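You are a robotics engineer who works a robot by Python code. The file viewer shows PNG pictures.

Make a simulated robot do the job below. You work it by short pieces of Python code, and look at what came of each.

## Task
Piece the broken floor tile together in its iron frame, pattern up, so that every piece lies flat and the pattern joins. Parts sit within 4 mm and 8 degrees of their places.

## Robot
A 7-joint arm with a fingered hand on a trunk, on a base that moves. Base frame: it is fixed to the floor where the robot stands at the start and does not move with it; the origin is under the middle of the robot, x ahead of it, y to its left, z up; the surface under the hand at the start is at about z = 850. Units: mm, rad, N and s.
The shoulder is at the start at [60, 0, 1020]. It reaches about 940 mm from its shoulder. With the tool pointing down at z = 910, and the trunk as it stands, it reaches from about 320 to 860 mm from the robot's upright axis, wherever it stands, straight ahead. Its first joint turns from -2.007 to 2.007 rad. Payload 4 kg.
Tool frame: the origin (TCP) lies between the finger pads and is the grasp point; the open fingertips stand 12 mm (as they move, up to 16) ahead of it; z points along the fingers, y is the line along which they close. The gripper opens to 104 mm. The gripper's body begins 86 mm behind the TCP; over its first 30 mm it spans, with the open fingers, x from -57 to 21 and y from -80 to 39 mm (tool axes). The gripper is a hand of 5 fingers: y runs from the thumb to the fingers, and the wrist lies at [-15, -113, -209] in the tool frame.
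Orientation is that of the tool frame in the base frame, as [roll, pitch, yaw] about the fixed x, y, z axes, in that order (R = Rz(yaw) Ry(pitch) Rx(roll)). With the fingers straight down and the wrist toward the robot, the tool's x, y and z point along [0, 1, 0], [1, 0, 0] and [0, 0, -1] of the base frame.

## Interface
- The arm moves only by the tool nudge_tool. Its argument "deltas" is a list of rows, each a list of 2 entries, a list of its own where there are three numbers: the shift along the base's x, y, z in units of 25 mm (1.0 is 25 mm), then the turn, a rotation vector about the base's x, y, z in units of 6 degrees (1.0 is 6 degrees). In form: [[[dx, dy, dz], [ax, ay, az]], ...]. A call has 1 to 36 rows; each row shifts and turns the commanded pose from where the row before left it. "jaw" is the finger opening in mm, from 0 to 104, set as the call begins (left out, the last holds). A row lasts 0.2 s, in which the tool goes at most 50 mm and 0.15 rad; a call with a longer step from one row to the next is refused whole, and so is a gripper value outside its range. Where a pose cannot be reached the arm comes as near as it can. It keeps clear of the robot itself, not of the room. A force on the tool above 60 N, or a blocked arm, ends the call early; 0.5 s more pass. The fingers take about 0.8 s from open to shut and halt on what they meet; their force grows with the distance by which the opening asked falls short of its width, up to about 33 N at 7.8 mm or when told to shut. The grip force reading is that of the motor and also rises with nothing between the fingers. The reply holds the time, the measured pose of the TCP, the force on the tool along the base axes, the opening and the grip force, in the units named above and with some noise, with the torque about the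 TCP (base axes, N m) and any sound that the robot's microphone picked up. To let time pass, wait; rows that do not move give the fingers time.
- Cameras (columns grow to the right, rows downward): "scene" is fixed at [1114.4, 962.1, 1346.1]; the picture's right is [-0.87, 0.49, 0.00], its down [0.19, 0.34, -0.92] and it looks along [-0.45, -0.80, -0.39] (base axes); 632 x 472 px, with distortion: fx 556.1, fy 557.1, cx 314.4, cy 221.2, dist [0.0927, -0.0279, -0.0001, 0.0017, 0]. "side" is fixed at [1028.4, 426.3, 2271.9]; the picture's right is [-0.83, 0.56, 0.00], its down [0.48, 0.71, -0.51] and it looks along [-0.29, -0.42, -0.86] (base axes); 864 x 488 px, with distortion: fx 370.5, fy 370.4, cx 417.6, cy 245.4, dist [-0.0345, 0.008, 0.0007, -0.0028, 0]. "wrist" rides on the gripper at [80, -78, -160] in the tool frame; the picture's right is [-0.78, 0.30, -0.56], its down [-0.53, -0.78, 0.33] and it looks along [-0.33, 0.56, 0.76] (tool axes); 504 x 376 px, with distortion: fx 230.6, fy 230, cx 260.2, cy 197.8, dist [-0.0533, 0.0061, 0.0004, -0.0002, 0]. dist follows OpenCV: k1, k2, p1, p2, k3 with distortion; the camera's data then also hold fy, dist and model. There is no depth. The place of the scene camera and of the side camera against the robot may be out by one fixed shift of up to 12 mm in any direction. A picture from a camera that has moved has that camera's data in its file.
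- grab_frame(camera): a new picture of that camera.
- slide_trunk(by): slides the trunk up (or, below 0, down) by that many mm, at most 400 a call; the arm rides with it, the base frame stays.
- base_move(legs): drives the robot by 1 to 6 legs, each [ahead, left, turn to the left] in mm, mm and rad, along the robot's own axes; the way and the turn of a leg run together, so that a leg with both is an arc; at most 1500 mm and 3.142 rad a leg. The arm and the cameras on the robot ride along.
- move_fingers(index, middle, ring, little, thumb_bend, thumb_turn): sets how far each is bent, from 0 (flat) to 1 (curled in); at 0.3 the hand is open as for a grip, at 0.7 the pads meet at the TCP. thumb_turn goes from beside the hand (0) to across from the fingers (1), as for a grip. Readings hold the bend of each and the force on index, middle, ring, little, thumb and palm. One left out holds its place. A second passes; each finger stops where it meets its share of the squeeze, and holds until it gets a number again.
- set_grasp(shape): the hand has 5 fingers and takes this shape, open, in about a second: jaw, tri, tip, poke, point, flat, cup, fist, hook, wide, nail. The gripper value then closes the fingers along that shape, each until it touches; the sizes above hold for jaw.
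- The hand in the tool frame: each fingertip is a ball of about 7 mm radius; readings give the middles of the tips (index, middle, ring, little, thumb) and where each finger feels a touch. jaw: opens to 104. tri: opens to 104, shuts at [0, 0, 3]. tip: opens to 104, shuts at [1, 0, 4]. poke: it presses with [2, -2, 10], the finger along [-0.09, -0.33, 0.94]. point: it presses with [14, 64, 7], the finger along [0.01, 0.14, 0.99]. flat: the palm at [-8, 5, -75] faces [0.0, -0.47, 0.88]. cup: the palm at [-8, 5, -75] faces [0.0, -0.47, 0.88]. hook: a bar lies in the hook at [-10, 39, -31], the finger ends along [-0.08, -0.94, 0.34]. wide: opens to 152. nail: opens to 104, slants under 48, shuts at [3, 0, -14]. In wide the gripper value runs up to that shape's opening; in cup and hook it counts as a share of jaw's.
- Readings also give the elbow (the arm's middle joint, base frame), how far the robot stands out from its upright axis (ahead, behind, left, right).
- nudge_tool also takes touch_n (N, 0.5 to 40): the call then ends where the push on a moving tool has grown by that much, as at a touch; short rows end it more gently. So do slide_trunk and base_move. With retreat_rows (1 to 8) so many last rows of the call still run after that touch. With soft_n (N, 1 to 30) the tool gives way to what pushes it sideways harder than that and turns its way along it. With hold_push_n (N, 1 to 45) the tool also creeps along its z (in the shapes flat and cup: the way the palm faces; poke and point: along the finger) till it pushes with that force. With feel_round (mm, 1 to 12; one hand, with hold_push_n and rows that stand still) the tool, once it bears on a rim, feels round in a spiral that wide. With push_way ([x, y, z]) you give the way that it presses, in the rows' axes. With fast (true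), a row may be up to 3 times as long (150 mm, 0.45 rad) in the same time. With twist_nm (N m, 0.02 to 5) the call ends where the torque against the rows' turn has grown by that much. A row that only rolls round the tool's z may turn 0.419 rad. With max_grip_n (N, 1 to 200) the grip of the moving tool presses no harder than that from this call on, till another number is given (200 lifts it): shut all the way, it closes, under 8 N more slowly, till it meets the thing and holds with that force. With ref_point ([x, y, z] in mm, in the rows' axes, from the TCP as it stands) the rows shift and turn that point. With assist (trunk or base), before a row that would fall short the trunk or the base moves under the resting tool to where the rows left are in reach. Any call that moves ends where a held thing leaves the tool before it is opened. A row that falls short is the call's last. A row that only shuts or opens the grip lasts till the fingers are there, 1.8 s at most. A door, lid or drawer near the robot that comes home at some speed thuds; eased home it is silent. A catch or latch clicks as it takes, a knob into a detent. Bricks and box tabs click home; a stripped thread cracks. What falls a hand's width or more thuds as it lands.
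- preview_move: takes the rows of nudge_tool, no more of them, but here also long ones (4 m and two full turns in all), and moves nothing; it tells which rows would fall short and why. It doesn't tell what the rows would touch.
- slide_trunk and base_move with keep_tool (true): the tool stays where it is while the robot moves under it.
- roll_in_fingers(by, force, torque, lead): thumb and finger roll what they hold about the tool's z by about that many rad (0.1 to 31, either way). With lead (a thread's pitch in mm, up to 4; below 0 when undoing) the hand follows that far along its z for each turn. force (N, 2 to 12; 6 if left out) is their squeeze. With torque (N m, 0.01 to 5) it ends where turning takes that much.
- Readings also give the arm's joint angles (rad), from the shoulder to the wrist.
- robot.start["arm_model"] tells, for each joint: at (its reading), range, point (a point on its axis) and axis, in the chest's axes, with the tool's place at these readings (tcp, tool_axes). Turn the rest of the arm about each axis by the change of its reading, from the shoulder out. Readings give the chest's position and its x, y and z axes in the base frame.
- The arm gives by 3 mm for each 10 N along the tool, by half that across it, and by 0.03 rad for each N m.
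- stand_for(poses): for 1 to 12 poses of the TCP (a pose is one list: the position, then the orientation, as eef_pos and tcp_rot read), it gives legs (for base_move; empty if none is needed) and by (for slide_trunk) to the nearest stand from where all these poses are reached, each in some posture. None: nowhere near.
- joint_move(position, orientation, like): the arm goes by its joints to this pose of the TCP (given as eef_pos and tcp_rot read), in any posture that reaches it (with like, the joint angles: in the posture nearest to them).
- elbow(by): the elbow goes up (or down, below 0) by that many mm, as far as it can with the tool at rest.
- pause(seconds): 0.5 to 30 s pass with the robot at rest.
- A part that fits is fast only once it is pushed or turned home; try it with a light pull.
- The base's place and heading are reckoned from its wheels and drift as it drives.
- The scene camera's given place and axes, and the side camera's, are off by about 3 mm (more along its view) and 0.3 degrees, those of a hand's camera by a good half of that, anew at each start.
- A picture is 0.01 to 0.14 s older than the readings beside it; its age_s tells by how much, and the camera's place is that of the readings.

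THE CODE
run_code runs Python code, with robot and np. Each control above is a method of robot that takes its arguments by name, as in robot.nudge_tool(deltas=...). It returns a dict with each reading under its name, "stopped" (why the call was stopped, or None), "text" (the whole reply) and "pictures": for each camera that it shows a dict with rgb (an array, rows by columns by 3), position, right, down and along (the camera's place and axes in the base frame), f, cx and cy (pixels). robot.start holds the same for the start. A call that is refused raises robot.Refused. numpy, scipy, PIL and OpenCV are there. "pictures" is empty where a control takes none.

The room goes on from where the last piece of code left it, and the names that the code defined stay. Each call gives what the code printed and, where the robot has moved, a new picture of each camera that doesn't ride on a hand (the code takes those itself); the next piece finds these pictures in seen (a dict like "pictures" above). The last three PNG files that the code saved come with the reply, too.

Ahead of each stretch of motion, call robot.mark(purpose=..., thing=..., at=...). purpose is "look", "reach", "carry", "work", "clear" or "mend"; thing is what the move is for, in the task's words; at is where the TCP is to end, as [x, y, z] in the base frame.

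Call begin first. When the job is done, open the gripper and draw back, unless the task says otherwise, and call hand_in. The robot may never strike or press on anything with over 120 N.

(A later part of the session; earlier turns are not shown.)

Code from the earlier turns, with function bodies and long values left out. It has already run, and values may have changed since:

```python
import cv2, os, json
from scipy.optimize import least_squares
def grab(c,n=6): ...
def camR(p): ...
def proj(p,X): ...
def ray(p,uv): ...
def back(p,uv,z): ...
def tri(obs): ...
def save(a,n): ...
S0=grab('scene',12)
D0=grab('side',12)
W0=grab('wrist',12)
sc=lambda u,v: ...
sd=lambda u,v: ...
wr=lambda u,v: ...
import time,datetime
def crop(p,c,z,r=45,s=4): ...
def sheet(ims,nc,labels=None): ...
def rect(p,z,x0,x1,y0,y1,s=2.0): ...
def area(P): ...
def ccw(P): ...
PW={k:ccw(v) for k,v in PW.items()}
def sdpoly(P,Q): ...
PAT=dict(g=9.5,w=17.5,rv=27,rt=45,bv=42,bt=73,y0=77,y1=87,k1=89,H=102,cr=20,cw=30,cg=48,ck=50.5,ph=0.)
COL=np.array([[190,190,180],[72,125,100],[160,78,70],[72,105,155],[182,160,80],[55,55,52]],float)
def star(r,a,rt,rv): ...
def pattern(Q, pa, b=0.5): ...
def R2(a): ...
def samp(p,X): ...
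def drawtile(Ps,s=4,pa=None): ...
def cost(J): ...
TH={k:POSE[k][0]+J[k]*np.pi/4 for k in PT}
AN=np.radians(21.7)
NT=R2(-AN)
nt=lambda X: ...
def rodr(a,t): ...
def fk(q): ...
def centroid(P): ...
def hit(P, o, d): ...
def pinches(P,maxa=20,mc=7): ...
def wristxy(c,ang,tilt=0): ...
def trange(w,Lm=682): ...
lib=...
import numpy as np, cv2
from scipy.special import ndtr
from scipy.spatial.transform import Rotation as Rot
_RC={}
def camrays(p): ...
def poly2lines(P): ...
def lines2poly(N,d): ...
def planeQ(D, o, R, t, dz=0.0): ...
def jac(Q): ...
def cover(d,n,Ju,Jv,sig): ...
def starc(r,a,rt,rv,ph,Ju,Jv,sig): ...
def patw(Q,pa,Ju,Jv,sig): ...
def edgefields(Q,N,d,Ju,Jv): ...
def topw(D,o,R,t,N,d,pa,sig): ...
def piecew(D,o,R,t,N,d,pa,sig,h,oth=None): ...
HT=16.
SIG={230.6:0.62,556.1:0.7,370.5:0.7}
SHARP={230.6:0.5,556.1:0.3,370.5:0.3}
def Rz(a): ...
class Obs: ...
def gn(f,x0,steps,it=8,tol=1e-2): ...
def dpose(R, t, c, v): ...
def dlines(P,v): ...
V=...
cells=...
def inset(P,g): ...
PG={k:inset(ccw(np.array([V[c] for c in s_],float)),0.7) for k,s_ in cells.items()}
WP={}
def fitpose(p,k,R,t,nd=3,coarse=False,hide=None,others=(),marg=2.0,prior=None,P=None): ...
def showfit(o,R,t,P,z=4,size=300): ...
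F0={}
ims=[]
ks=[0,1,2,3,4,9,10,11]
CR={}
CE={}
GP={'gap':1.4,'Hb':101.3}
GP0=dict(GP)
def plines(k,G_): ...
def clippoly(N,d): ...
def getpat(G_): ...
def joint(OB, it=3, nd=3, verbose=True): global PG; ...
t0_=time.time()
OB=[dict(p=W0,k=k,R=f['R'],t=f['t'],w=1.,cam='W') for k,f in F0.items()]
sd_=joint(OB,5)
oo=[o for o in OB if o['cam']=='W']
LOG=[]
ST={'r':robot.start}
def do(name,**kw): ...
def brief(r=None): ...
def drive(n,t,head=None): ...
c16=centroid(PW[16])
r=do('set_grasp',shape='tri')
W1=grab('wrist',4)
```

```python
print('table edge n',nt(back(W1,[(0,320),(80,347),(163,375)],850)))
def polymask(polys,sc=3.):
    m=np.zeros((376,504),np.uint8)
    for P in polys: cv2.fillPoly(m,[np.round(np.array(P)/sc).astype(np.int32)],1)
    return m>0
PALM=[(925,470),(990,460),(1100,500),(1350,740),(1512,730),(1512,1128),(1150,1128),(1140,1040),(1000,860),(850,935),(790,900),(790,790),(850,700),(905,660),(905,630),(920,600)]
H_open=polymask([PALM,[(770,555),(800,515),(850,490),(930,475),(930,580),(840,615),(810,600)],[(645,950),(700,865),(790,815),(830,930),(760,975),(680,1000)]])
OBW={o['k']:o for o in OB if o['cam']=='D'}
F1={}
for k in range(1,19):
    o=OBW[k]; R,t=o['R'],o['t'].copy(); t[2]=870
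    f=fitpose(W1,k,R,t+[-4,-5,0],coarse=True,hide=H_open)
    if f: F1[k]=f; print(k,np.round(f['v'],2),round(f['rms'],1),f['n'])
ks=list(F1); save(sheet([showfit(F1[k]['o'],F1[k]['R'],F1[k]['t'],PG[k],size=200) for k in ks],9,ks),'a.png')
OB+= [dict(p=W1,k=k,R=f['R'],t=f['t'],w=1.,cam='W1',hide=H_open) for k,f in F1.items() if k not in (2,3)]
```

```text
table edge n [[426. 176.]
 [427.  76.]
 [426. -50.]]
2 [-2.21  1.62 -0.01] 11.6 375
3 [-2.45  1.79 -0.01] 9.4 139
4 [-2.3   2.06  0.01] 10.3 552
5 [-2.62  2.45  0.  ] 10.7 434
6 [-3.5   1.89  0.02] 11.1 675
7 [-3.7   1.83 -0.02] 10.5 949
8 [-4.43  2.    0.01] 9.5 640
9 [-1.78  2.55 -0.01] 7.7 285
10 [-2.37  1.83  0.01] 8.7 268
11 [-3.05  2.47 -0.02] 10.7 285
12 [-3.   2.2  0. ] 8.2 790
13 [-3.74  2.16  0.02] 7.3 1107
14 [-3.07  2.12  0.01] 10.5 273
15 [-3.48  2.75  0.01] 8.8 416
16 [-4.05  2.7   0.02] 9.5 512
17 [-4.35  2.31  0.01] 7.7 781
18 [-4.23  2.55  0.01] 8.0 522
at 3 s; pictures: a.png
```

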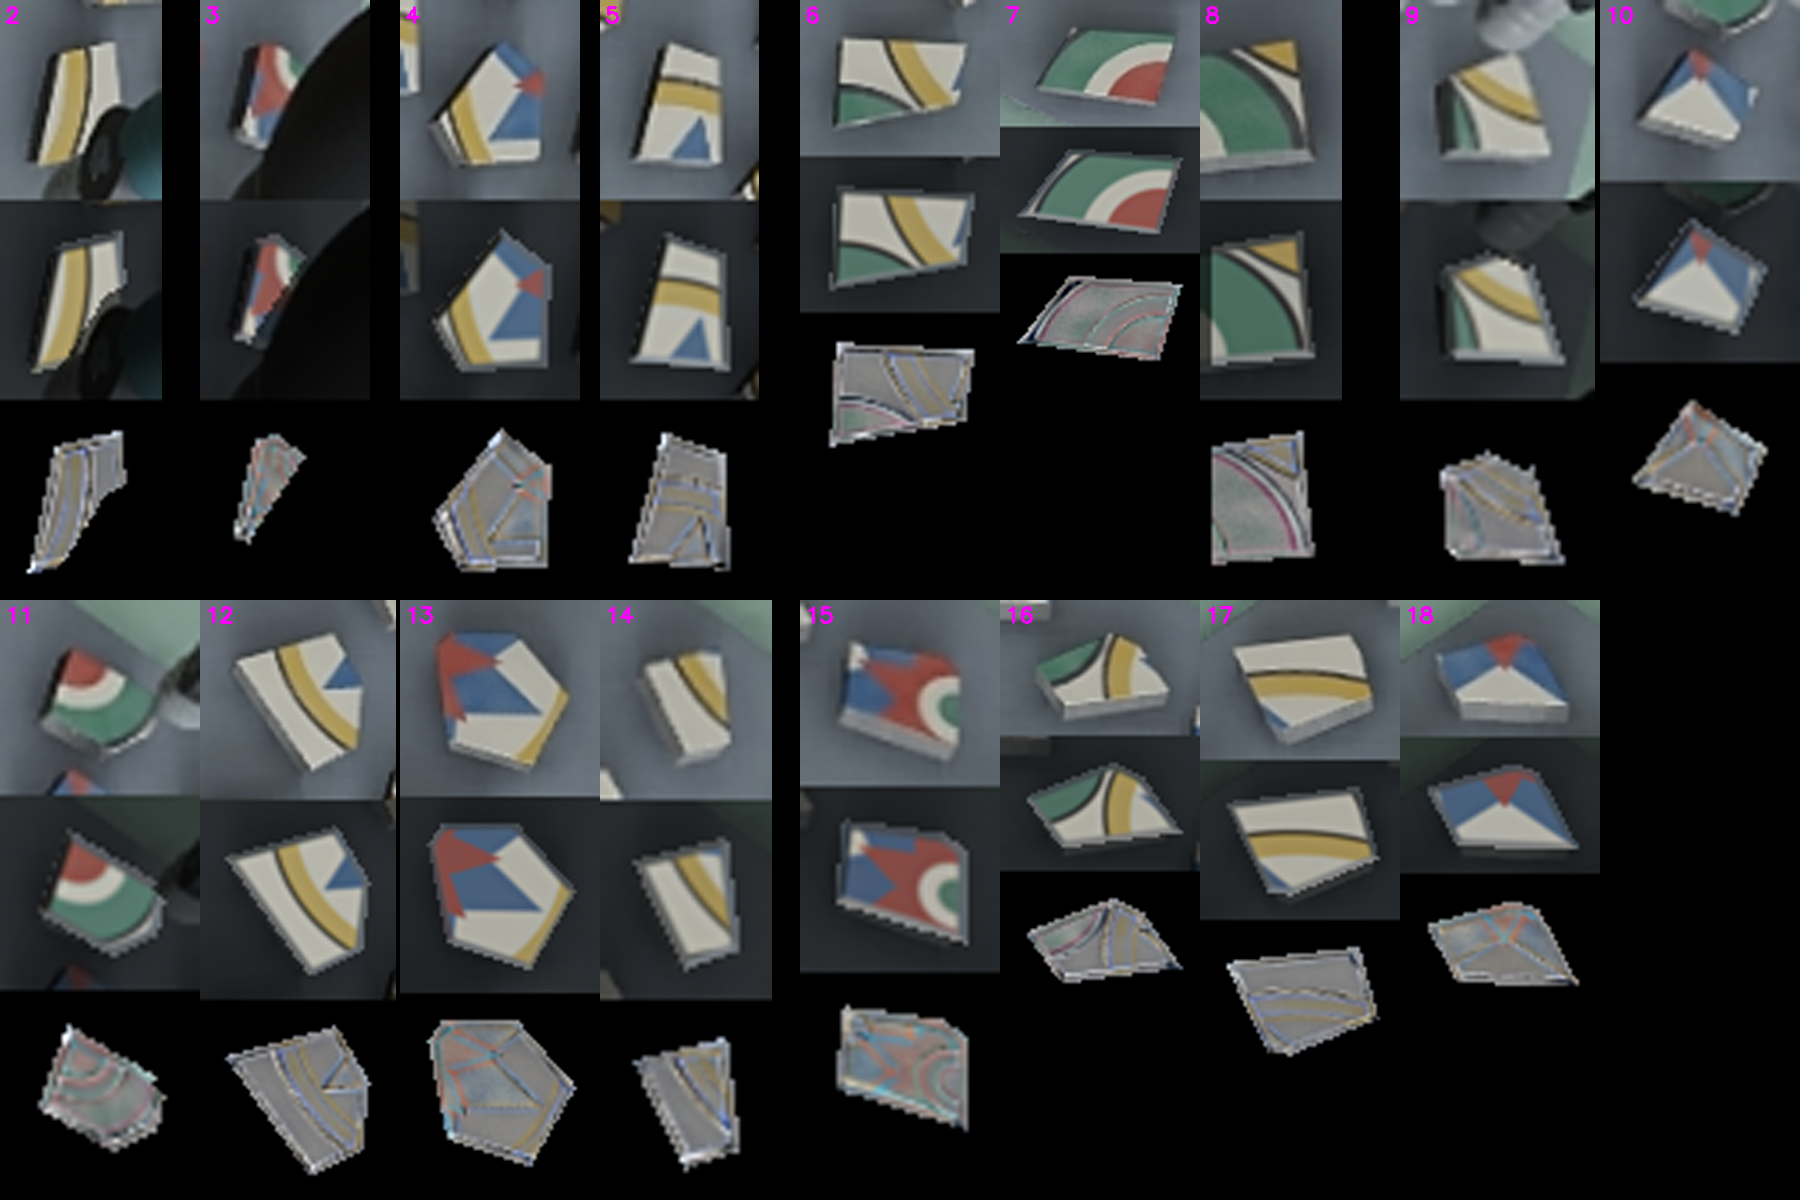

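```python
YM=np.array([[.299,.587,.114],[-.1687,-.3313,.5],[.5,-.4187,-.0813]]); YI=np.linalg.inv(YM); COLY=COL@YM.T
IM=dict(gam=1.0,cb=0.9,cw=1.0,ss=1.2)
def _res(s,R,t,L,pa=None,full=False):
    W,e=piecew(s.D,s.o,R,t,L[0],L[1],pa or PAT,s.sig,HT,s.oth)
    Wc=cv2.GaussianBlur(W,(0,0),IM['cb'])
    if s.sh: W=W*(1+s.sh)-s.sh*cv2.GaussianBlur(W,(0,0),IM['ss'])
    Y=s.I[s.m]@YM.T; g=IM['gam']; n=W.shape[-1]; wt=s.wt[:,None]
    lam=np.r_[np.full(6,1.0),np.full(n-6,0.03)]
    lin=lambda y: 150*((np.maximum(y,0)+5)/150)**g; unl=lambda y: 150*(np.maximum(y,1.)/150)**(1/g)-5
    y=Y[:,0]; dw=1/(g*((np.maximum(y,40)+5)/150)**(g-1))
    A=W[s.m]*wt*dw[:,None]; b=lin(y)*s.wt*dw; pr=lin(np.r_[COLY[:,0],np.full(n-6,110.)])
    M=A.T@A+np.diag(lam); Ab=A.T@b; c=np.linalg.solve(M,Ab+lam*pr)
    w6=A[:,:6].sum(0).clip(0); ga=(w6@(c[:6]*pr[:6]))/(w6@pr[:6]**2); pr[:6]*=ga; c=np.linalg.solve(M,Ab+lam*pr)
    Ac=Wc[s.m]*wt; bc=Y[:,1:]*wt; prc=np.r_[COLY[:,1:]*max(ga,.1)**(1/g),np.zeros((n-6,2))]
    cc=np.linalg.solve(Ac.T@Ac+np.diag(lam),Ac.T@bc+lam[:,None]*prc); s.c=(c,cc)
    if full: return np.concatenate([unl(W@c)[...,None],Wc@cc],-1)@YI.T
    return 1.7*np.r_[A@c-b,IM['cw']*(Ac@cc-bc).ravel(),(c-pr)[:6],(cc-prc)[:6].ravel()]
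Obs.res=_res
def _rw(s,R,t,L,k=10):
    r=np.sqrt(((s.res(R,t,L,full=True)-s.I)[s.m]**2).mean(1)); s.wt=1/np.sqrt(1+(r/k)**2); s.rms=float(np.sqrt((r**2).mean()))
Obs.reweight=_rw
sub=[o for o in OB if o['cam'] in('W','W1') and o['k'] in (1,2,3,4,12,13,17,6,7)]
def score():
    out=[]
    for ob in sub:
        o=Obs(ob['p'],PG[ob['k']],ob['R'],ob['t'],2.0,ob.get('hide')); L=plines(ob['k'],GP); o.reweight(ob['R'],ob['t'],L); o.reweight(ob['R'],ob['t'],L); out.append(o.rms)
    return np.mean(out)
joint([o for o in OB if o['cam'] in('W','W1')],2)
from scipy.optimize import minimize
def setim(v): SIG[230.6],SHARP[230.6],IM['cb'],IM['ss']=abs(v[0]),v[1],abs(v[2]),abs(v[3])
rs=minimize(lambda v:(setim(v),score())[1],[.62,.5,.9,1.2],method='Nelder-Mead',options=dict(maxfev=70)); setim(rs.x); print(rs.x,rs.fun)
import copy
for gam in (1.0,1.5,2.2):
    IM['gam']=gam; print('gamma',gam); joint([o for o in OB if o['cam'] in('W','W1')],2); print(score())
print({k:round(v,2) for k,v in PAT.items()})
```

```text
8.57 0.75 0.59 100.14
8.15 0.4 0.56 100.06
[0.51593814 0.4994564  1.04534234 0.99463191] 7.032800341720247
gamma 1.0
7.76 0.25 0.57 100.0
7.63 0.17 0.56 99.96
6.862696968058448
gamma 1.5
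7.78 0.2 0.63 99.89
7.64 0.12 0.64 99.85
6.847867458782969
gamma 2.2
8.06 0.19 0.77 99.78
7.83 0.08 0.81 99.74
6.9999439296871415
{'g': np.float64(9.01), 'w': np.float64(17.09), 'rv': np.float64(26.14), 'rt': np.float64(46.12), 'bv': np.float64(40.13), 'bt': np.float64(70.24), 'y0': np.float64(72.3), 'y1': np.float64(83.24), 'k1': np.float64(86.3), 'H': np.float64(100.44), 'cr': np.float64(22.22), 'cw': np.float64(32.22), 'cg': np.float64(50.31), 'ck': np.float64(54.45), 'ph': 0.0}
at 3 s; pictures: none, as the robot has not moved
```

```python
NEAT=dict(g=9,w=17,rv=26,rt=46,bv=40,bt=70,y0=72,y1=83,k1=86,H=100,cr=22,cw=32,cg=50,ck=54)
r=drive(136,175); brief(); print(nt(np.array(r['chest position'])))
W2=grab('wrist',4)
def Rtool(psi): return np.array([[-np.sin(psi),np.cos(psi),0],[np.cos(psi),np.sin(psi),0],[0,0,-1.]]).T
def cur(r=None):
    r=r or ST['r']; return np.array(r['eef_pos'],float),Rot.from_euler('xyz',r['tcp_rot']).as_matrix()
def psi_of(R): return np.arctan2(R[1,1],R[0,1])
wrap=lambda a:(a+np.pi)%(2*np.pi)-np.pi
def mkrows(wps,dpsi,vmax=42.,wmax=0.135,rnd=25.,turn=(0.,1.),nmin=2,level=True,p0=None,R0=None):
    # wps: positions after the present one; dpsi: turn about z, done between the shares `turn` of the way
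    p,R=cur()
    if p0 is not None: p,R=p0,R0
    pts=[p]+[np.array(w,float) for w in wps]; dense=[pts[0]]
    for i in range(1,len(pts)-1):
        a,b,c=pts[i-1],pts[i],pts[i+1]; l1,l2=np.linalg.norm(b-a),np.linalg.norm(c-b)
        q0=b+(a-b)*min(rnd/l1,.5); q1=b+(c-b)*min(rnd/l2,.5)
        dense+=[(1-s)**2*q0+2*s*(1-s)*b+s*s*q1 for s in np.linspace(0,1,9)]
    dense=np.array(dense+[pts[-1]]); S=np.r_[0,np.cumsum(np.linalg.norm(np.diff(dense,axis=0),axis=1)+1e-9)]; L=S[-1]
    u=np.linspace(0,1,400); Pd=np.stack([np.interp(u*L,S,dense[:,j]) for j in range(3)],1)
    A=np.clip((u-turn[0])/(turn[1]-turn[0]),0,1)*dpsi
    cst=np.r_[0,np.cumsum(np.maximum(np.diff(u)*L/vmax,np.abs(np.diff(A))/wmax))]; T=cst[-1]
    n=max(nmin,int(np.ceil(T+(1.2 if T>0.6 else 0))))
    w=np.ones(n)
    if n>=3: w[0]=w[-1]=0.45
    cs=np.r_[0,np.cumsum(w)]/w.sum()*T; uu=np.interp(cs,cst,u)
    Pq=np.stack([np.interp(uu,u,Pd[:,j]) for j in range(3)],1); Aq=np.interp(uu,u,A)
    tilt=Rot.from_matrix(Rtool(psi_of(R))@R.T).as_rotvec() if level else np.zeros(3)
    rows=[]
    for i in range(n):
        rv=np.array([0,0,Aq[i+1]-Aq[i]])+Rz(Aq[i])@tilt/n
        rows.append([((Pq[i+1]-Pq[i])/25).tolist(),(np.degrees(rv)/6).tolist()])
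    return rows
def tricontacts(P,c,ang,r=7.):
    d=np.array([np.cos(ang),np.sin(ang)]); x=np.array([-d[1],d[0]]); out=[]
    E=np.roll(P,-1,0)-P; L2=(E**2).sum(1)
    def dist(q):
        u=np.clip(((q-P)*E).sum(1)/L2,0,1); v=q-(P+u[:,None]*E); dd=np.linalg.norm(v,axis=1); i=dd.argmin()
        return dd[i],v[i]/dd[i],i,min(u[i],1-u[i])*np.sqrt(L2[i])
    for xo,sg in ((8.5,1),(-9,1),(-0.4,-1)):
        o=c+x*xo; s=60.
        for _ in range(30):
            dd,n,i,mc=dist(o+sg*s*d); s-=(dd-r)
            if abs(dd-r)<0.01 or s<0: break
        out.append((s,np.degrees(np.arctan2(n@x,sg*(n@d))),i,mc))
    return out
for a in (342,346,350,354,358):
    print(a,np.round(tricontacts(PG[16],centroid(PG[16]),np.radians(a)),1).tolist())
F2={}
for k in (16,15,18,17,13,12,14):
    f=fitpose(W2,k,F1[k]['R'],F1[k]['t'],coarse=True,hide=H_open,nd=4)
    if f: F2[k]=f; print(k,np.round(f['v'],2),round(f['rms'],1),f['n'])
f=F2[16]; cw=f['R']@np.r_[centroid(PG[16]),0]+f['t']; th=np.arctan2(f['R'][1,0],f['R'][0,0])
p,R=cur()
for a in (346,352):
    psi=th+np.radians(a); dpsi=(psi-psi_of(R))%(2*np.pi); print(cw,np.degrees(dpsi))
    rows=mkrows([cw+[0,0,45],cw+[0,0,3]],dpsi,turn=(0,.85)); print(len(rows)); print(robot.preview_move(deltas=rows)['text'])
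```

```text
{'time': 4.2, 'eef_pos': [571.4, 267.2, 1123.9], 'tcp_rot': [-3.14, 0.001, 1.948], 'contact_force': [0.3, -0.6, -0.2], 'finger_gap': 102.1, 'grasp_force': 0.0, 'finger forces': [0.1, 0.1, 0.0, 0.0, 0.0, 0.0], 'joint angles': [0.764, 0.03, 0.323, 1.648, 0.325, 0.897, -0.574], 'robot x, y, heading': [54.8, 217.0, 0.379], 'chest position': [59.5, 216.0, 1020.6]}
[135. 179.]
342 [[34.8, 18.0, 2.0, 12.2], [37.8, -32.5, 1.0, 0.0], [34.3, -17.1, 4.0, 12.2]]
346 [[34.7, 14.0, 2.0, 12.7], [38.3, -12.7, 1.0, 0.0], [33.7, -13.1, 4.0, 14.6]]
350 [[34.8, 10.0, 2.0, 10.2], [37.9, 5.2, 1.0, 0.0], [33.3, -9.1, 4.0, 14.8]]
354 [[35.0, 6.0, 2.0, 7.7], [36.9, 6.0, 2.0, 2.0], [33.0, -5.1, 4.0, 12.4]]
358 [[35.5, 2.0, 2.0, 5.3], [36.1, 2.0, 2.0, 4.6], [32.9, -1.1, 4.0, 10.1]]
16 [-1.63 -0.54 -0.    2.09] 7.8 628
15 [-0.27  0.19  0.   -1.08] 7.4 471
18 [ 0.    1.25 -0.   -2.62] 7.7 623
17 [-0.24  0.86 -0.01 -1.61] 7.0 970
13 [-0.35 -0.61  0.    0.25] 5.3 1350
12 [-1.27  0.34 -0.01  1.24] 6.1 926
14 [-3.53  0.13  0.    4.57] 7.1 314
[621.85523595 490.10553766 872.08520888] 140.93397982152234
21
every row is in reach
fingertips at the last pose, as now bent (base frame): [[565.0, 500.0, 873.0], [569.0, 516.0, 872.0], [638.0, 511.0, 930.0], [641.0, 522.0, 937.0], [680.0, 472.0, 874.0]]
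[621.85523595 490.10553766 872.08520888] 146.93397982152237
22
every row is in reach
fingertips at the last pose, as now bent (base frame): [[564.0, 493.0, 872.0], [567.0, 510.0, 871.0], [636.0, 512.0, 930.0], [638.0, 523.0, 937.0], [682.0, 478.0, 873.0]]
at 4 s; pictures: scene, side
```

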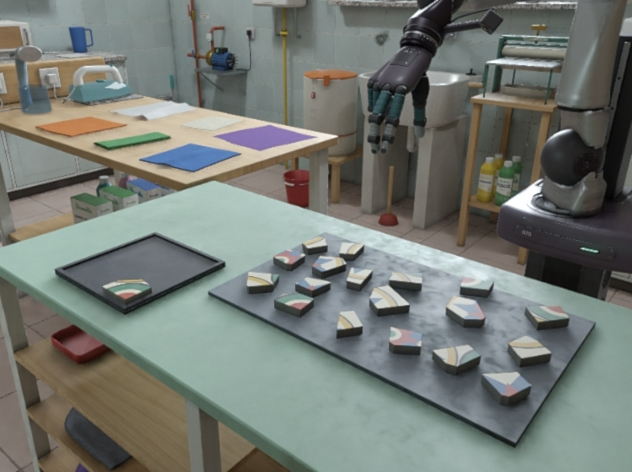

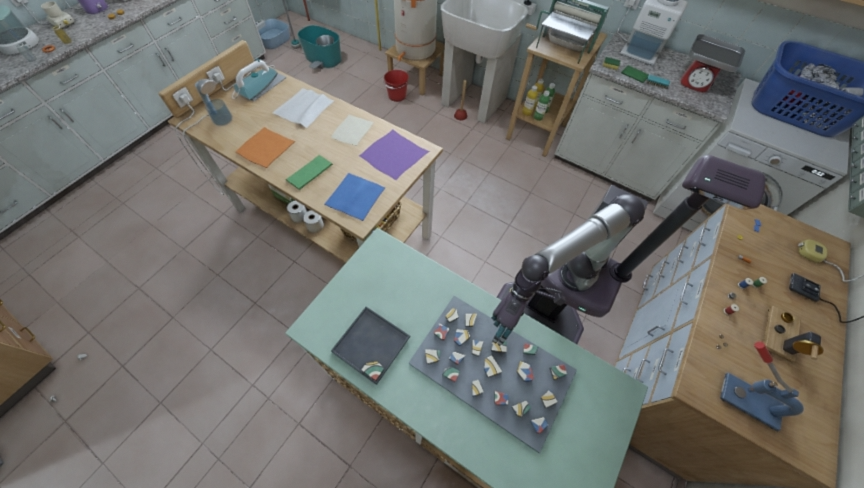

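```python
MAP={k:(f['R'],f['t']) for k,f in F1.items()}
MAP[1]=(F0[1]['R'],F0[1]['t'])
for o in OB:
    if o['cam']=='W1' or (o['cam']=='W' and o['k'] in (0,1,2,3)): MAP[o['k']]=(o['R'],o['t'])
LOOSE=set(range(1,19))
def wpoly(k,Rt=None):
    R,t=Rt or MAP[k]; return (np.c_[PG[k],np.zeros(len(PG[k]))]@R.T+t)[:,:2]
def pdist(P,q):
    E=np.roll(P,-1,0)-P; u=np.clip(((q-P)*E).sum(1)/(E**2).sum(1),0,1); d=np.linalg.norm(q-(P+u[:,None]*E),axis=1).min()
    return d if sdpoly(P,q[None])[0]>0 else -d
def graspgeo(k,a,off=0.,extra=12.):
    a=np.radians(a); d=np.array([np.cos(a),np.sin(a)]); x=np.array([-d[1],d[0]]); c=centroid(PG[k])+off*x
    ct=tricontacts(PG[k],c,a); sf=max(ct[0][0],ct[1][0]); sm=(ct[0][0]+ct[1][0])/2; s2=ct[2][0]
    c=c+d*((sm-s2)/2); half=(sm+s2)/2; op=2*(half+sf-sm)-14+extra
    R,t=MAP[k]; cl=[]
    for xo,sg in ((8.5,1),(-9,1),(-.4,-1)):
        q=(R@np.r_[c+x*xo+sg*d*(op/2+7),0]+t)[:2]; cl.append(min([pdist(wpoly(j),q)-7 for j in LOOSE if j!=k] or [99]))
    return dict(k=k,a=a,c=c,w=2*half-14,op=op,ct=ct,clear=min(cl))
def gpose(g,Rt):
    R,t=Rt; return R@np.r_[g['c'],0]+t, np.arctan2(R[1,0],R[0,0])+g['a']
g=graspgeo(16,358,0,14); print(g)
ZM=871.5
pg,psi=gpose(g,MAP[16]); pg[2]=ZM; p,R=cur(); dpsi=(psi-psi_of(R))%(2*np.pi)
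rows=mkrows([pg+[0,0,45],pg+[0,0,2]],dpsi,turn=(0,.85)); pv=robot.preview_move(deltas=rows)['text']; print(pv)
if pv.startswith('every'):
    robot.mark(purpose='reach',thing='tile piece 16 (far edge)',at=(pg+[0,0,3]).tolist())
    rows=mkrows([pg+[0,0,42]],dpsi)
    r=do('nudge_tool',deltas=rows,jaw=round(g['op'],1)); print(r['text']); print('aim',pg+[0,0,42],wrap(psi+np.pi/2))
    W3=grab('wrist',4); save(cv2.resize(W3['rgb'],None,fx=3,fy=3,interpolation=cv2.INTER_CUBIC),'a.png')
```

```text
{'k': 16, 'a': np.float64(6.2482787221397), 'c': array([ 72.41815235, -47.57110155]), 'w': np.float64(54.71029983766911), 'op': np.float64(69.32141330363655), 'ct': [(np.float64(35.46747998684879), np.float64(1.9999999999999918), np.int64(2), np.float64(5.252608667196468)), (np.float64(36.07859345281622), np.float64(1.9999999999999918), np.int64(2), np.float64(4.595324312638837)), (np.float64(32.93726311783661), np.float64(-1.0584870009369158), np.int64(4), np.float64(10.120777306410453))], 'clear': np.float64(28.9507104555765)}
every row is in reach
fingertips at the last pose, as now bent (base frame): [[565.0, 489.0, 870.0], [565.0, 506.0, 869.0], [634.0, 516.0, 928.0], [635.0, 527.0, 935.0], [683.0, 486.0, 871.0]]
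time: 9.7
eef_pos: [620.0, 488.7, 914.0]
tcp_rot: [-3.137, -0.004, -1.686]
contact_force: [0.5, 0.0, -0.1]
torque: [-0.01, 0.02, 0.03]
finger_gap: 70.6
grasp_force: 0.0
shape: tri
bend: [0.43, 0.43, 0.95, 0.96, 0.43, 0.99]
finger forces: [0.1, 0.1, 0.1, 0.0, 0.0, 0.1]
fingertips: [[8.3, 42.0, 3.7], [-9.1, 41.6, 4.0], [-24.8, -6.9, -55.6], [-36.8, -9.0, -61.2], [0.2, -42.1, 3.1]]
joint angles: [0.099, 1.169, 0.436, 0.536, -0.016, 2.0, -2.463]
elbow: [424.1, 322.4, 1159.7]
joints allow a turn about the tool's z of: [5.061, 0.0]
trunk travel left (down, up): [-600.0, 390.0]
robot x, y, heading: [55.0, 217.2, 0.379]
stands out: [785.0, 276.0, 276.0, 276.0]
chest position: [61.4, 216.4, 1020.7]
chest axes: [[0.9297, 0.3682, -0.0022], [-0.3682, 0.9297, -0.0006], [0.0019, 0.0014, 1.0]]
aim [622.03943183 491.37954069 913.5       ] -1.6713432209183559
at 10 s; pictures: scene, side, a.png
```

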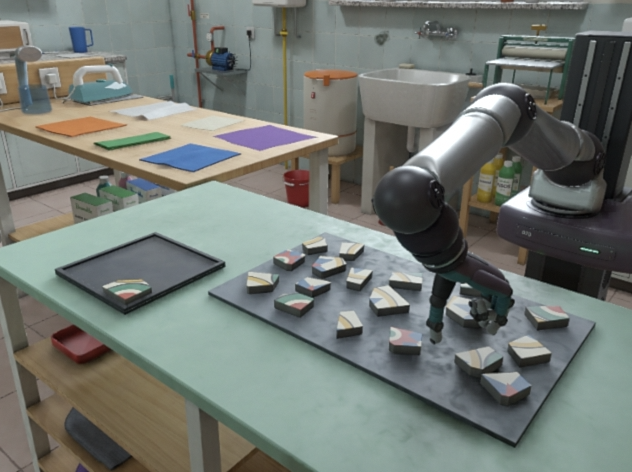

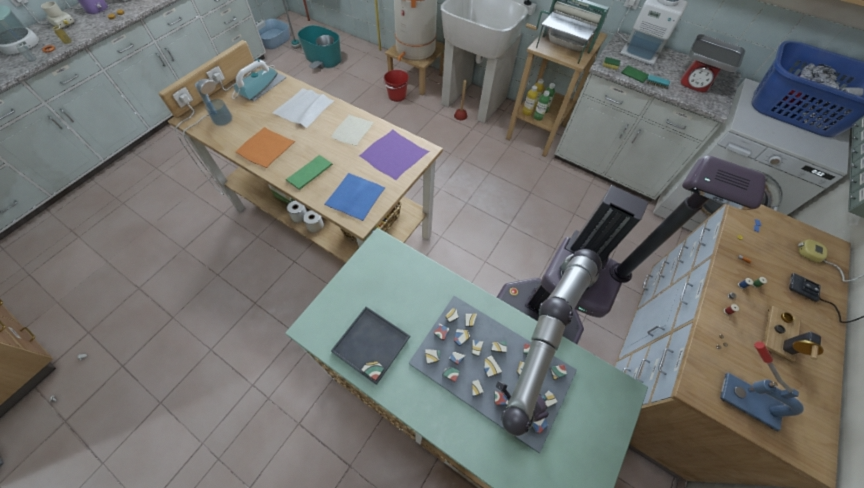

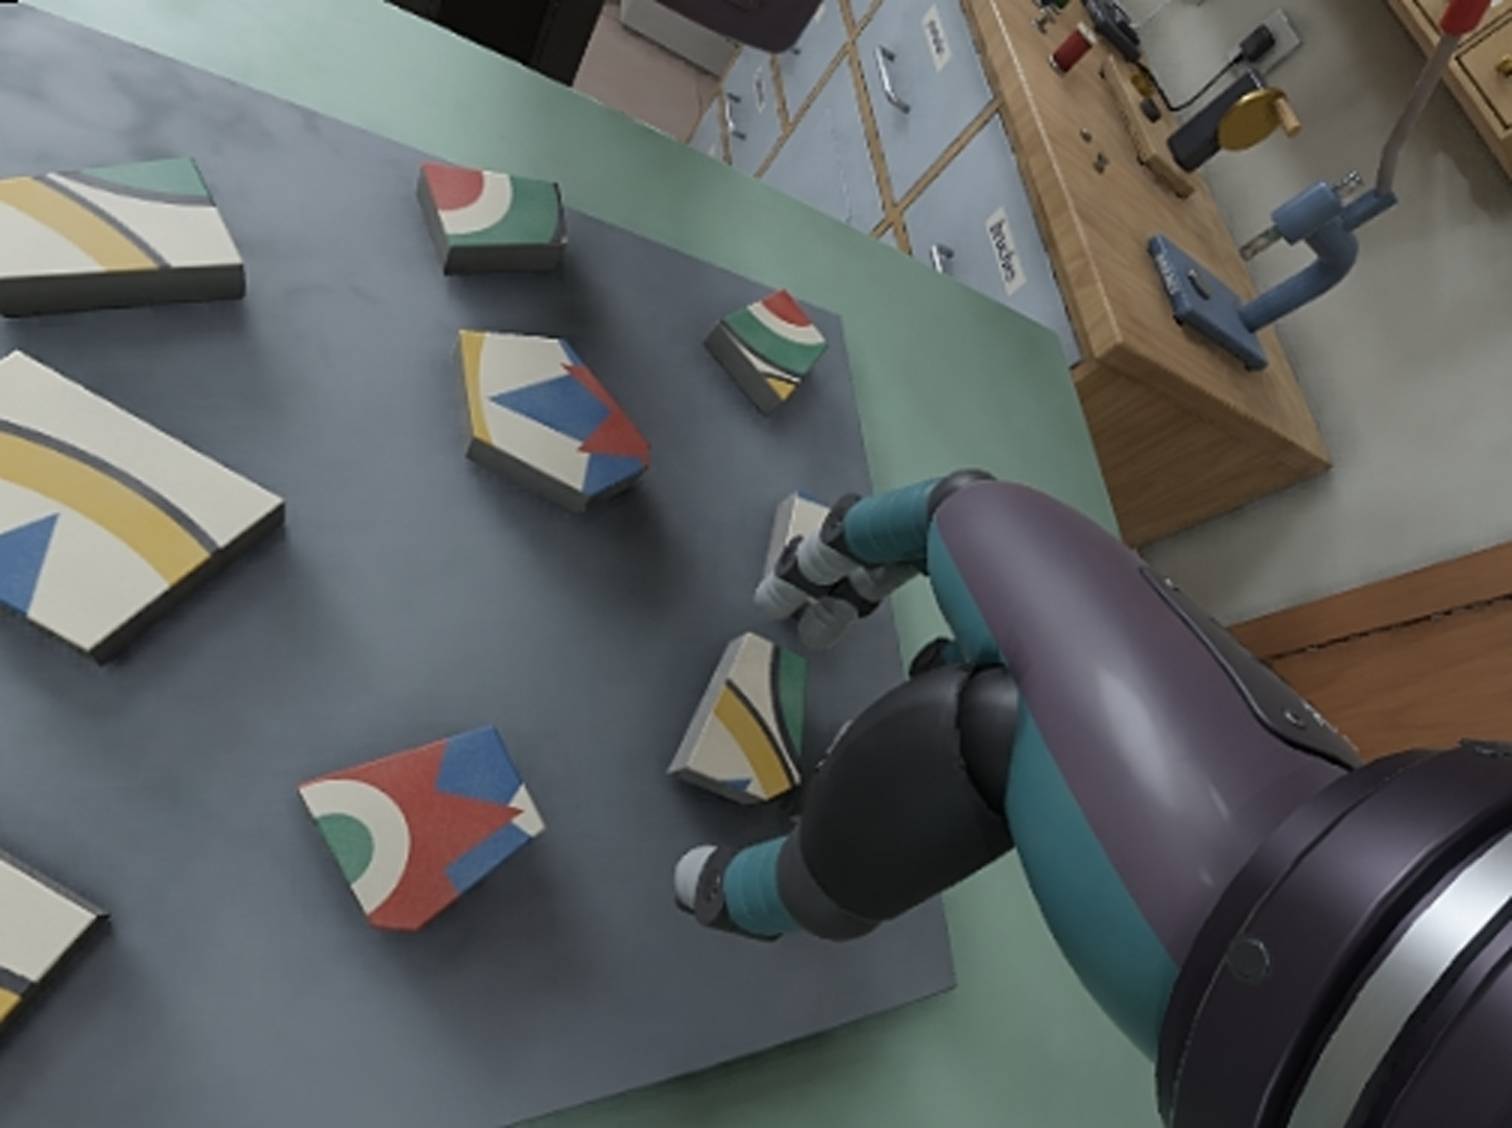

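```python
def wgrab(n=3):
    p=grab('wrist',n); p['tcp'],p['Rt']=cur(); p['tips']=np.array(ST['r']['fingertips'],float); p['raw']=(p['position'].copy(),camR(p)); return p
def attach(p,r):
    p['tcp'],p['Rt']=cur(r); p['tips']=np.array(r['fingertips'],float); p['raw']=(p['position'].copy(),camR(p))
attach(W0,robot.start); attach(W1,LOG[1][2]); attach(W2,LOG[2][2]); attach(W3,LOG[3][2])
for p in (W0,W1,W2,W3): print(np.round(p['Rt'].T@(p['position']-p['tcp']),2),np.round((camR(p)@p['Rt'])[2],4))
def handmask(p,grow=2.5):
    m=polymask([PALM,[(790,790),(830,720),(850,700),(850,800)]]).astype(np.uint8)
    def ball(tp,r):
        X=p['tcp']+p['Rt']@tp; d=X-p['position']; d/=np.linalg.norm(d); a=np.cross(d,[0,0,1.]); a/=np.linalg.norm(a); b=np.cross(d,a)
        an=np.linspace(0,6.28,16); return proj(p,X+r*(np.cos(an)[:,None]*a+np.sin(an)[:,None]*b))
    tp=p['tips']
    A=np.r_[ball(tp[0],7+grow),ball(tp[1],7+grow),ball(tp[0]+[0,6,-20],8+grow),np.array([(845,490),(930,470),(930,585),(880,620)])/3]
    B=np.r_[ball(tp[4],7+grow),ball(tp[4]+[0,-6,-20],9+grow),np.array([(790,825),(835,945),(770,945)])/3]
    for Q in (A,B): cv2.fillConvexPoly(m,cv2.convexHull(np.round(Q).astype(np.int32)),1)
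    return m>0
def overlay(p,items,sc=3,box=(170,150,340,330),mask=None):
    u0,v0,u1,v1=box; a=p['rgb'].copy()
    if mask is not None: a[mask]=a[mask]*0.75+[60,0,0]
    a=np.ascontiguousarray(np.clip(cv2.resize(a[v0:v1,u0:u1].astype(np.float32),None,fx=sc,fy=sc,interpolation=cv2.INTER_CUBIC),0,255).astype(np.uint8))
    for X,col in items:
        q=(proj(p,X)-[u0,v0]+.5)*sc-.5
        if np.abs(q).max()<4000: cv2.polylines(a,[np.round(q*16).astype(np.int32)],True,col,1,cv2.LINE_AA,4)
    return a
def tipcircles(p,r=7):
    out=[]
    for i in (0,1,4):
        X=p['tcp']+p['Rt']@p['tips'][i]; d=X-p['position']; d/=np.linalg.norm(d); a=np.cross(d,[0,0,1.]); a/=np.linalg.norm(a); b=np.cross(d,a)
        an=np.linspace(0,6.28,24); out.append((X+r*(np.cos(an)[:,None]*a+np.sin(an)[:,None]*b),(0,255,0)))
    return out
H3=handmask(W3)
save(np.concatenate([overlay(W3,tipcircles(W3),5,(200,150,340,340),H3),overlay(W1,tipcircles(W1),5,(200,150,340,340),handmask(W1))],1),'a.png')
F3={}
for k in (16,15,12,13,7,8,6,14):
    f=fitpose(W3,k,*MAP[k],coarse=True,hide=H3,nd=4)
    if f: F3[k]=f; print(k,np.round(f['v'],2),round(f['rms'],1),f['n'])
ks=list(F3); save(sheet([showfit(F3[k]['o'],F3[k]['R'],F3[k]['t'],PG[k],size=230) for k in ks],8,ks),'b.png')
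```

```text
[  79.49  -78.21 -159.55] [-0.3347  0.5549  0.7616]
[  80.03  -78.68 -160.27] [-0.335   0.5552  0.7613]
[  79.49  -77.77 -159.46] [-0.3312  0.5559  0.7624]
[  79.2   -78.68 -160.32] [-0.3337  0.556   0.7613]
16 [-15.25   1.19   0.08 -14.64] 32.0 1619
15 [ 3.26 -0.89  0.    0.5 ] 8.1 3246
12 [ 3.24 -1.04 -0.    1.54] 6.9 5053
13 [ 2.89 -1.16 -0.    0.89] 8.7 2118
7 [ 4.82 -0.83  0.01  2.33] 7.9 992
8 [ 2.03 -0.88  0.    0.13] 9.3 679
6 [ 2.53 -1.68 -0.    0.42] 5.9 2414
14 [ 3.14 -0.24  0.01  6.04] 8.0 695
at 10 s; pictures: a.png, b.png
```

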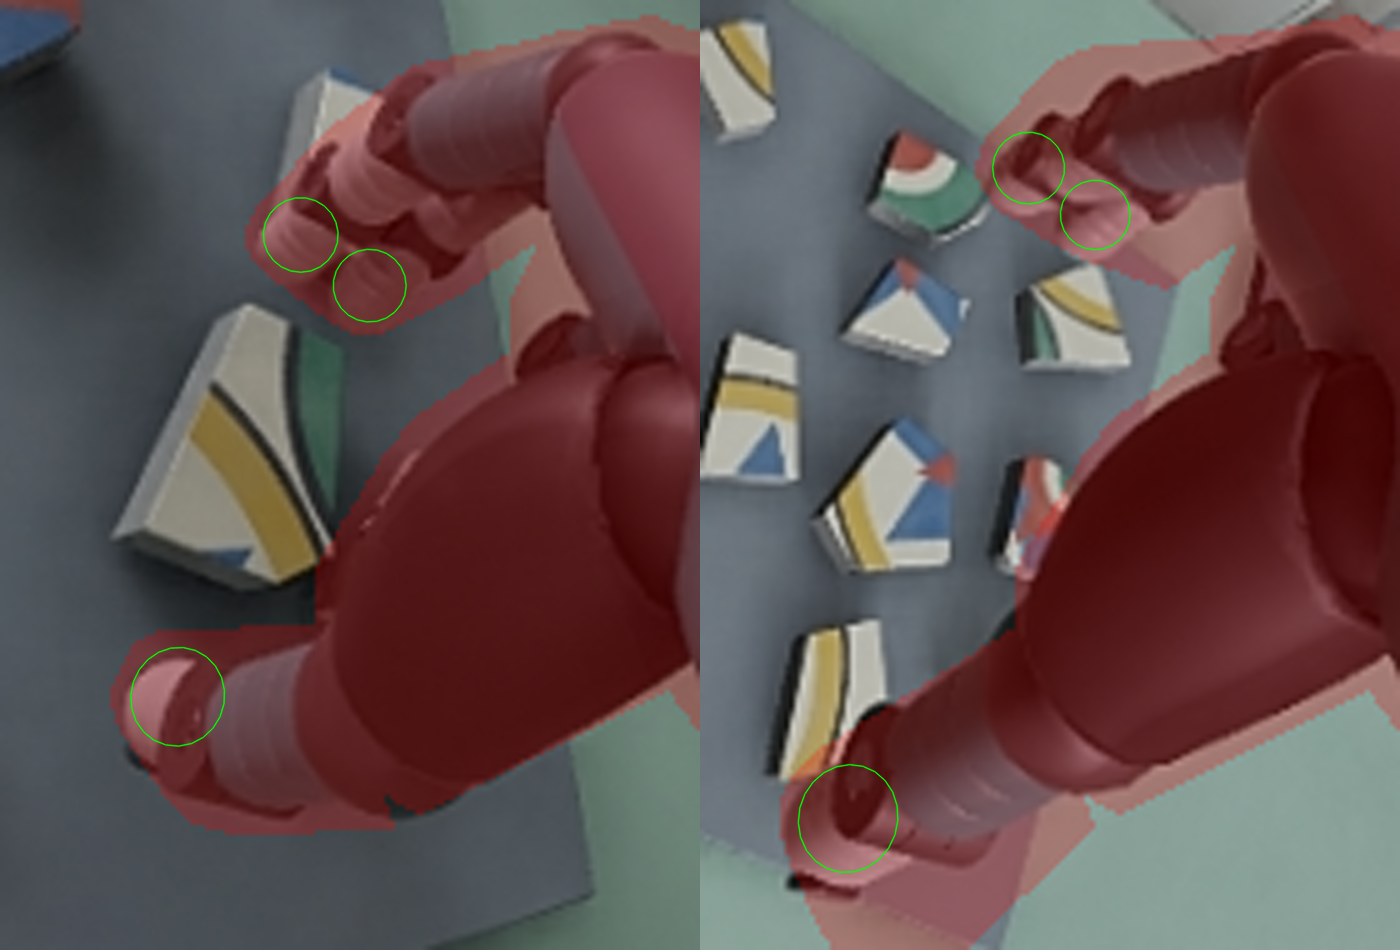

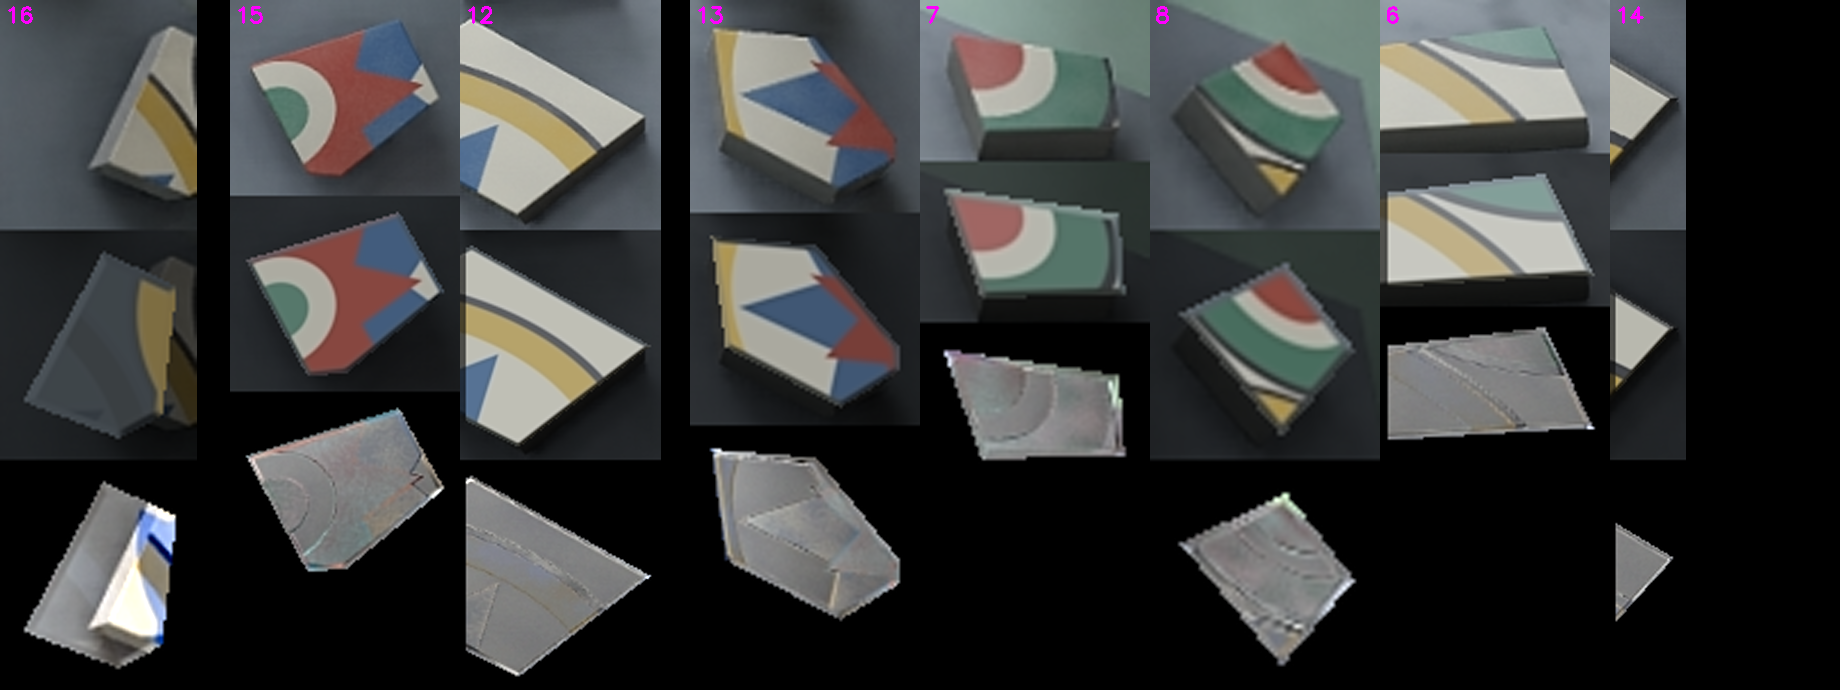

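```python
R,t=MAP[16]; f=fitpose(W3,16,R,t+[3,-1,0.7],hide=H3,nd=4); F3[16]=f; print(np.round(f['v'],2),f['rms'])
F3.pop(14)
for k,v in NEAT.items(): GP['p_'+k]=float(v); GP0['p_'+k]=float(v)
PAT.update(NEAT)
# same crack for 4/14/17
for k in (14,17):
    CE[k]=[(('hd',-1) if c in('dg','gh') else (c,s_)) for c,s_ in CE[k]]
FIXP=True
import inspect
OBS=[o for o in OB if o['cam'] in('W','W1')]+[dict(p=W2,k=k,R=f['R'],t=f['t'],hide=H_open,cam='W2') for k,f in F2.items()]+[dict(p=W3,k=k,R=f['R'],t=f['t'],hide=H3,cam='W3') for k,f in F3.items()]
def joint(OB,it=3,nd=4,verbose=True):
    global PG
    names=[n for n in GP if not n.startswith('p_')]; ix={n:i for i,n in enumerate(names)}
    for _ in range(it):
        Hs=np.zeros((len(names),)*2); gs=np.zeros(len(names)); st=[]; tot=[]
        for ob in OB:
            k=ob['k']; R,t=ob['R'],ob['t']; c=centroid(PG[k]); L=plines(k,GP)
            o=Obs(ob['p'],PG[k],R,t,2.0,ob.get('hide'),ob.get('others',()))
            if not o.ok: st.append(None); continue
            o.reweight(R,t,L,25); o.reweight(R,t,L); ob['o']=o; tot.append(o.rms); r=o.res(R,t,L)
            use=['gap']+(['Hb'] if any(c_=='rim' for c_,_s in CE[k]) else [])+[p_+c_ for c_,_s in CE[k] if c_!='rim' for p_ in('o_','a_')]
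            Jg=[]
            for n in use:
                h=.002 if n[0]=='a' else .05; G2=dict(GP); G2[n]+=h; Jg.append((o.res(R,t,plines(k,G2))-r)/h)
            n_=ob.get('nd',nd); hs=np.array([.05,.05,.002,.05,.002,.002])[:n_]
            Jp=np.stack([(o.res(*dpose(R,t,c,np.eye(n_)[i]*hs[i]),L)-r)/hs[i] for i in range(n_)],1); Jg=np.stack(Jg,1)
            A=np.linalg.inv(Jp.T@Jp+np.eye(n_)*1e-3); B=Jp.T@Jg; idx=[ix[n] for n in use]; w=ob.get('w',1)/25**2
            Hs[np.ix_(idx,idx)]+=w*(Jg.T@Jg-B.T@A@B); gs[idx]+=w*(Jg.T@r-B.T@A@(Jp.T@r)); st.append((A,B,Jp.T@r,idx,c))
        sg=np.array([0.15 if n[0]=='a' else 3. for n in names]); x=np.array([GP[n]-GP0[n] for n in names])
        Hs+=np.diag(1/sg**2); gs+=x/sg**2; dx=-np.linalg.solve(Hs,gs)
        for n in names: GP[n]+=dx[ix[n]]
        for ob,s_ in zip(OB,st):
            if s_ is None: continue
            A,B,g_,idx,c=s_; ob['R'],ob['t']=dpose(ob['R'],ob['t'],c,-A@(g_+B@dx[idx]))
        PG={k:clippoly(*plines(k,GP)) for k in cells}
        if verbose: print(round(np.mean(tot),2),round(np.abs(dx).max(),2),round(GP['gap'],2),round(GP['Hb'],2))
    return dict(zip(names,np.sqrt(np.diag(np.linalg.inv(Hs)))))
for o in OBS:   # common start height
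    c=np.r_[centroid(PG[o['k']]),0]; X=o['R']@c+o['t']; C=o['p']['position']; X2=C+(X-C)*(871.5-C[2])/(X[2]-C[2]); o['t']=o['t']+X2-X; o['nd']=3
sd_=joint(OBS,3)
# hand-eye bundle on centroid pixels
CAMP=np.array([79.55,-78.3,-159.9]); CAMR=Rot.from_matrix([camR(p)@p['Rt'] for p in (W0,W1,W2,W3)]).mean().as_matrix()
def corrected(p,he,dp=np.zeros(6)):
    q=dict(p); pos,Rc=p['raw']; Rt=p['Rt']; dR=Rot.from_rotvec(Rt@he[3:]+dp[3:]).as_matrix()
    q['position']=pos+Rt@he[:3]+dp[:3]; q['right'],q['down'],q['along']=Rc@dR.T; return q
def bundle(OBS,imgs,drift):
    ks=sorted({o['k'] for o in OBS if o['k']}); ms=[(o,proj(o['p'],o['R']@np.r_[centroid(PG[o['k']]),0]+o['t'])) for o in OBS if o['k']]
    ii={id(p):i for i,p in enumerate(imgs)}
    def f(x):
        he=x[:6]; Z=x[6]; dp=x[7:7+6*len(imgs)].reshape(-1,6); X=x[7+6*len(imgs):].reshape(-1,2)
        qs=[corrected(p,he,d) for p,d in zip(imgs,dp)]
        r=[(proj(qs[ii[id(o['p'])]],np.r_[X[ks.index(o['k'])],Z])-uv)/0.15 for o,uv in ms]
        sg=np.array([[np.hypot(.4,d),np.hypot(.4,d),.4,.0015,.0015,np.hypot(.0015,d/1000)] for d in drift])
        return np.r_[np.concatenate(r),he[:3]/1.5,he[3:]/.003,(dp/sg).ravel()]
    x0=np.r_[np.zeros(6),871,np.zeros(6*len(imgs)),np.concatenate([wpoly(k).mean(0) for k in ks])]
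    s=least_squares(f,x0,loss='soft_l1',x_scale='jac'); C=np.linalg.inv(s.jac.T@s.jac)
    print('he',np.round(s.x[:3],2),np.round(s.x[3:6],4),'Z',s.x[6],'sd',np.round(np.sqrt(np.diag(C))[:7],4),'rms px',np.sqrt(np.mean(s.fun[:2*len(ms)]**2))*.15)
    print(np.round(s.x[7:7+6*len(imgs)].reshape(-1,6),4)); return s.x
xb=bundle(OBS,[W0,W1,W2,W3],[3,1.5,0,0])
for o in OBS:
    if o['cam']=='W3':
        f=fitpose(W3,o['k'],o['R'],o['t'],hide=H3,nd=4); print(o['k'],np.round(f['R']@np.r_[centroid(PG[o['k']]),0]+f['t'],2),round(f['rms'],1))
save(drawtile(PG),'a.png')
```

```text
[ -4.69   6.24   0.   -13.53] 35.87123558432432
9.05 2.18 0.86 99.61
8.47 0.19 0.89 99.58
8.38 0.21 0.9 99.56
he [-0.82  1.27 -0.  ] [-0.0033  0.0009  0.0002] Z 872.7891537242502 sd [7.1380e-01 7.4490e-01 1.5000e+00 1.7000e-03 1.6000e-03 2.8000e-03
 1.8276e+00] rms px 0.027798188788249027
[[-4.1740e-01  2.0884e+00  9.1000e-03  2.0000e-04 -1.0000e-04  2.5000e-03]
 [ 2.1700e-02  1.2200e-02 -1.7400e-02 -3.0000e-04  1.0000e-04  4.0000e-04]
 [ 5.0500e-02 -5.1400e-02  1.0070e-01  0.0000e+00 -5.0000e-04 -6.0000e-04]
 [-4.4600e-02  2.0200e-02 -9.1700e-02 -4.0000e-04  2.0000e-04 -1.0000e-04]]
16 [621.88 496.84 857.86] 36.4
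15 [666.38 423.02 872.14] 7.1
12 [623.33 317.81 871.93] 5.8
13 [530.45 402.57 871.86] 8.1
7 [459.89 351.31 872.34] 7.7
8 [428.01 472.53 871.33] 9.5
6 [549.36 277.08 871.51] 5.8
at 10 s; pictures: a.png
```

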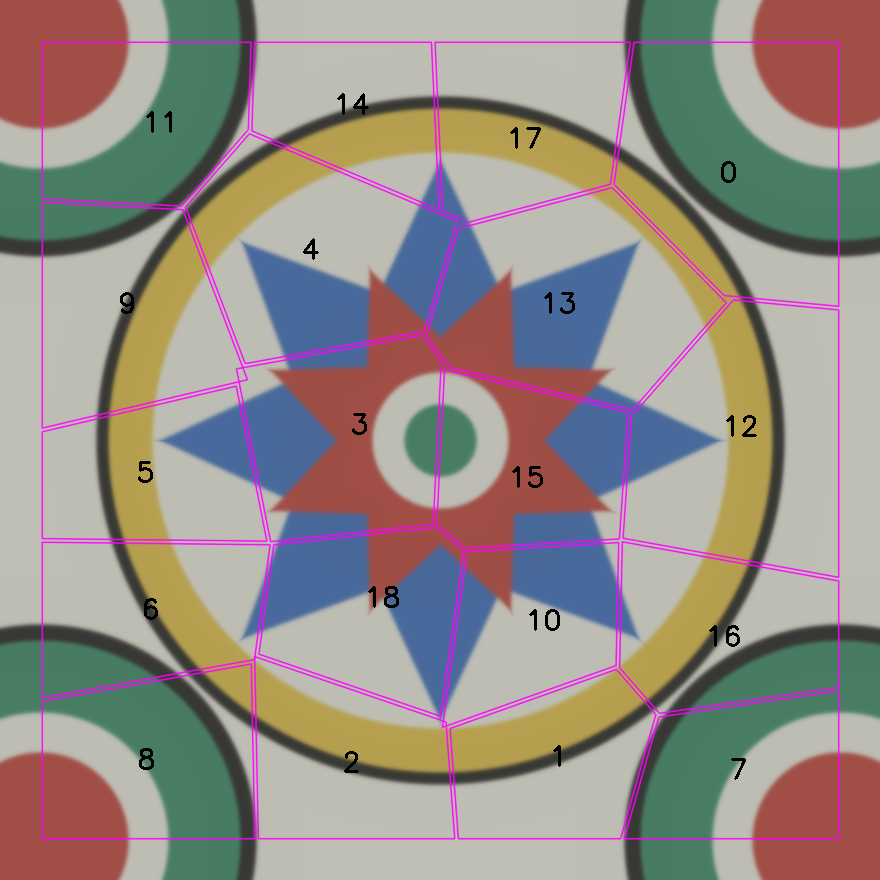

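```python
def top3(k,Rt): return np.c_[PG[k],np.zeros(len(PG[k]))]@Rt[0].T+Rt[1]
o16=[o for o in OBS if o['k']==16]
for o in o16: print(o['cam'],np.round(o['R']@np.r_[centroid(PG[16]),0]+o['t'],2),np.degrees(np.arctan2(o['R'][1,0],o['R'][0,0])))
save(overlay(W3,[(top3(16,(o['R'],o['t'])),c) for o,c in zip(o16,[(255,0,0),(0,255,0),(0,0,255)])],6,(200,180,300,300)),'a.png')
R,t=o16[1]['R'],o16[1]['t']
f=fitpose(W3,16,R,t+[2,-.5,0],hide=H3,nd=3); print(f['v'],f['rms']); save(showfit(f['o'],f['R'],f['t'],PG[16],size=350),'b.png')
```

```text
W1 [622.74 490.34 871.5 ] 176.3207641307135
W2 [622.18 490.35 871.5 ] 176.4300079503274
W3 [626.45 490.46 871.5 ] 176.60309879285683
[-0.08684578  0.13642093  0.01686587] 36.80442657004031
at 10 s; pictures: a.png, b.png
```

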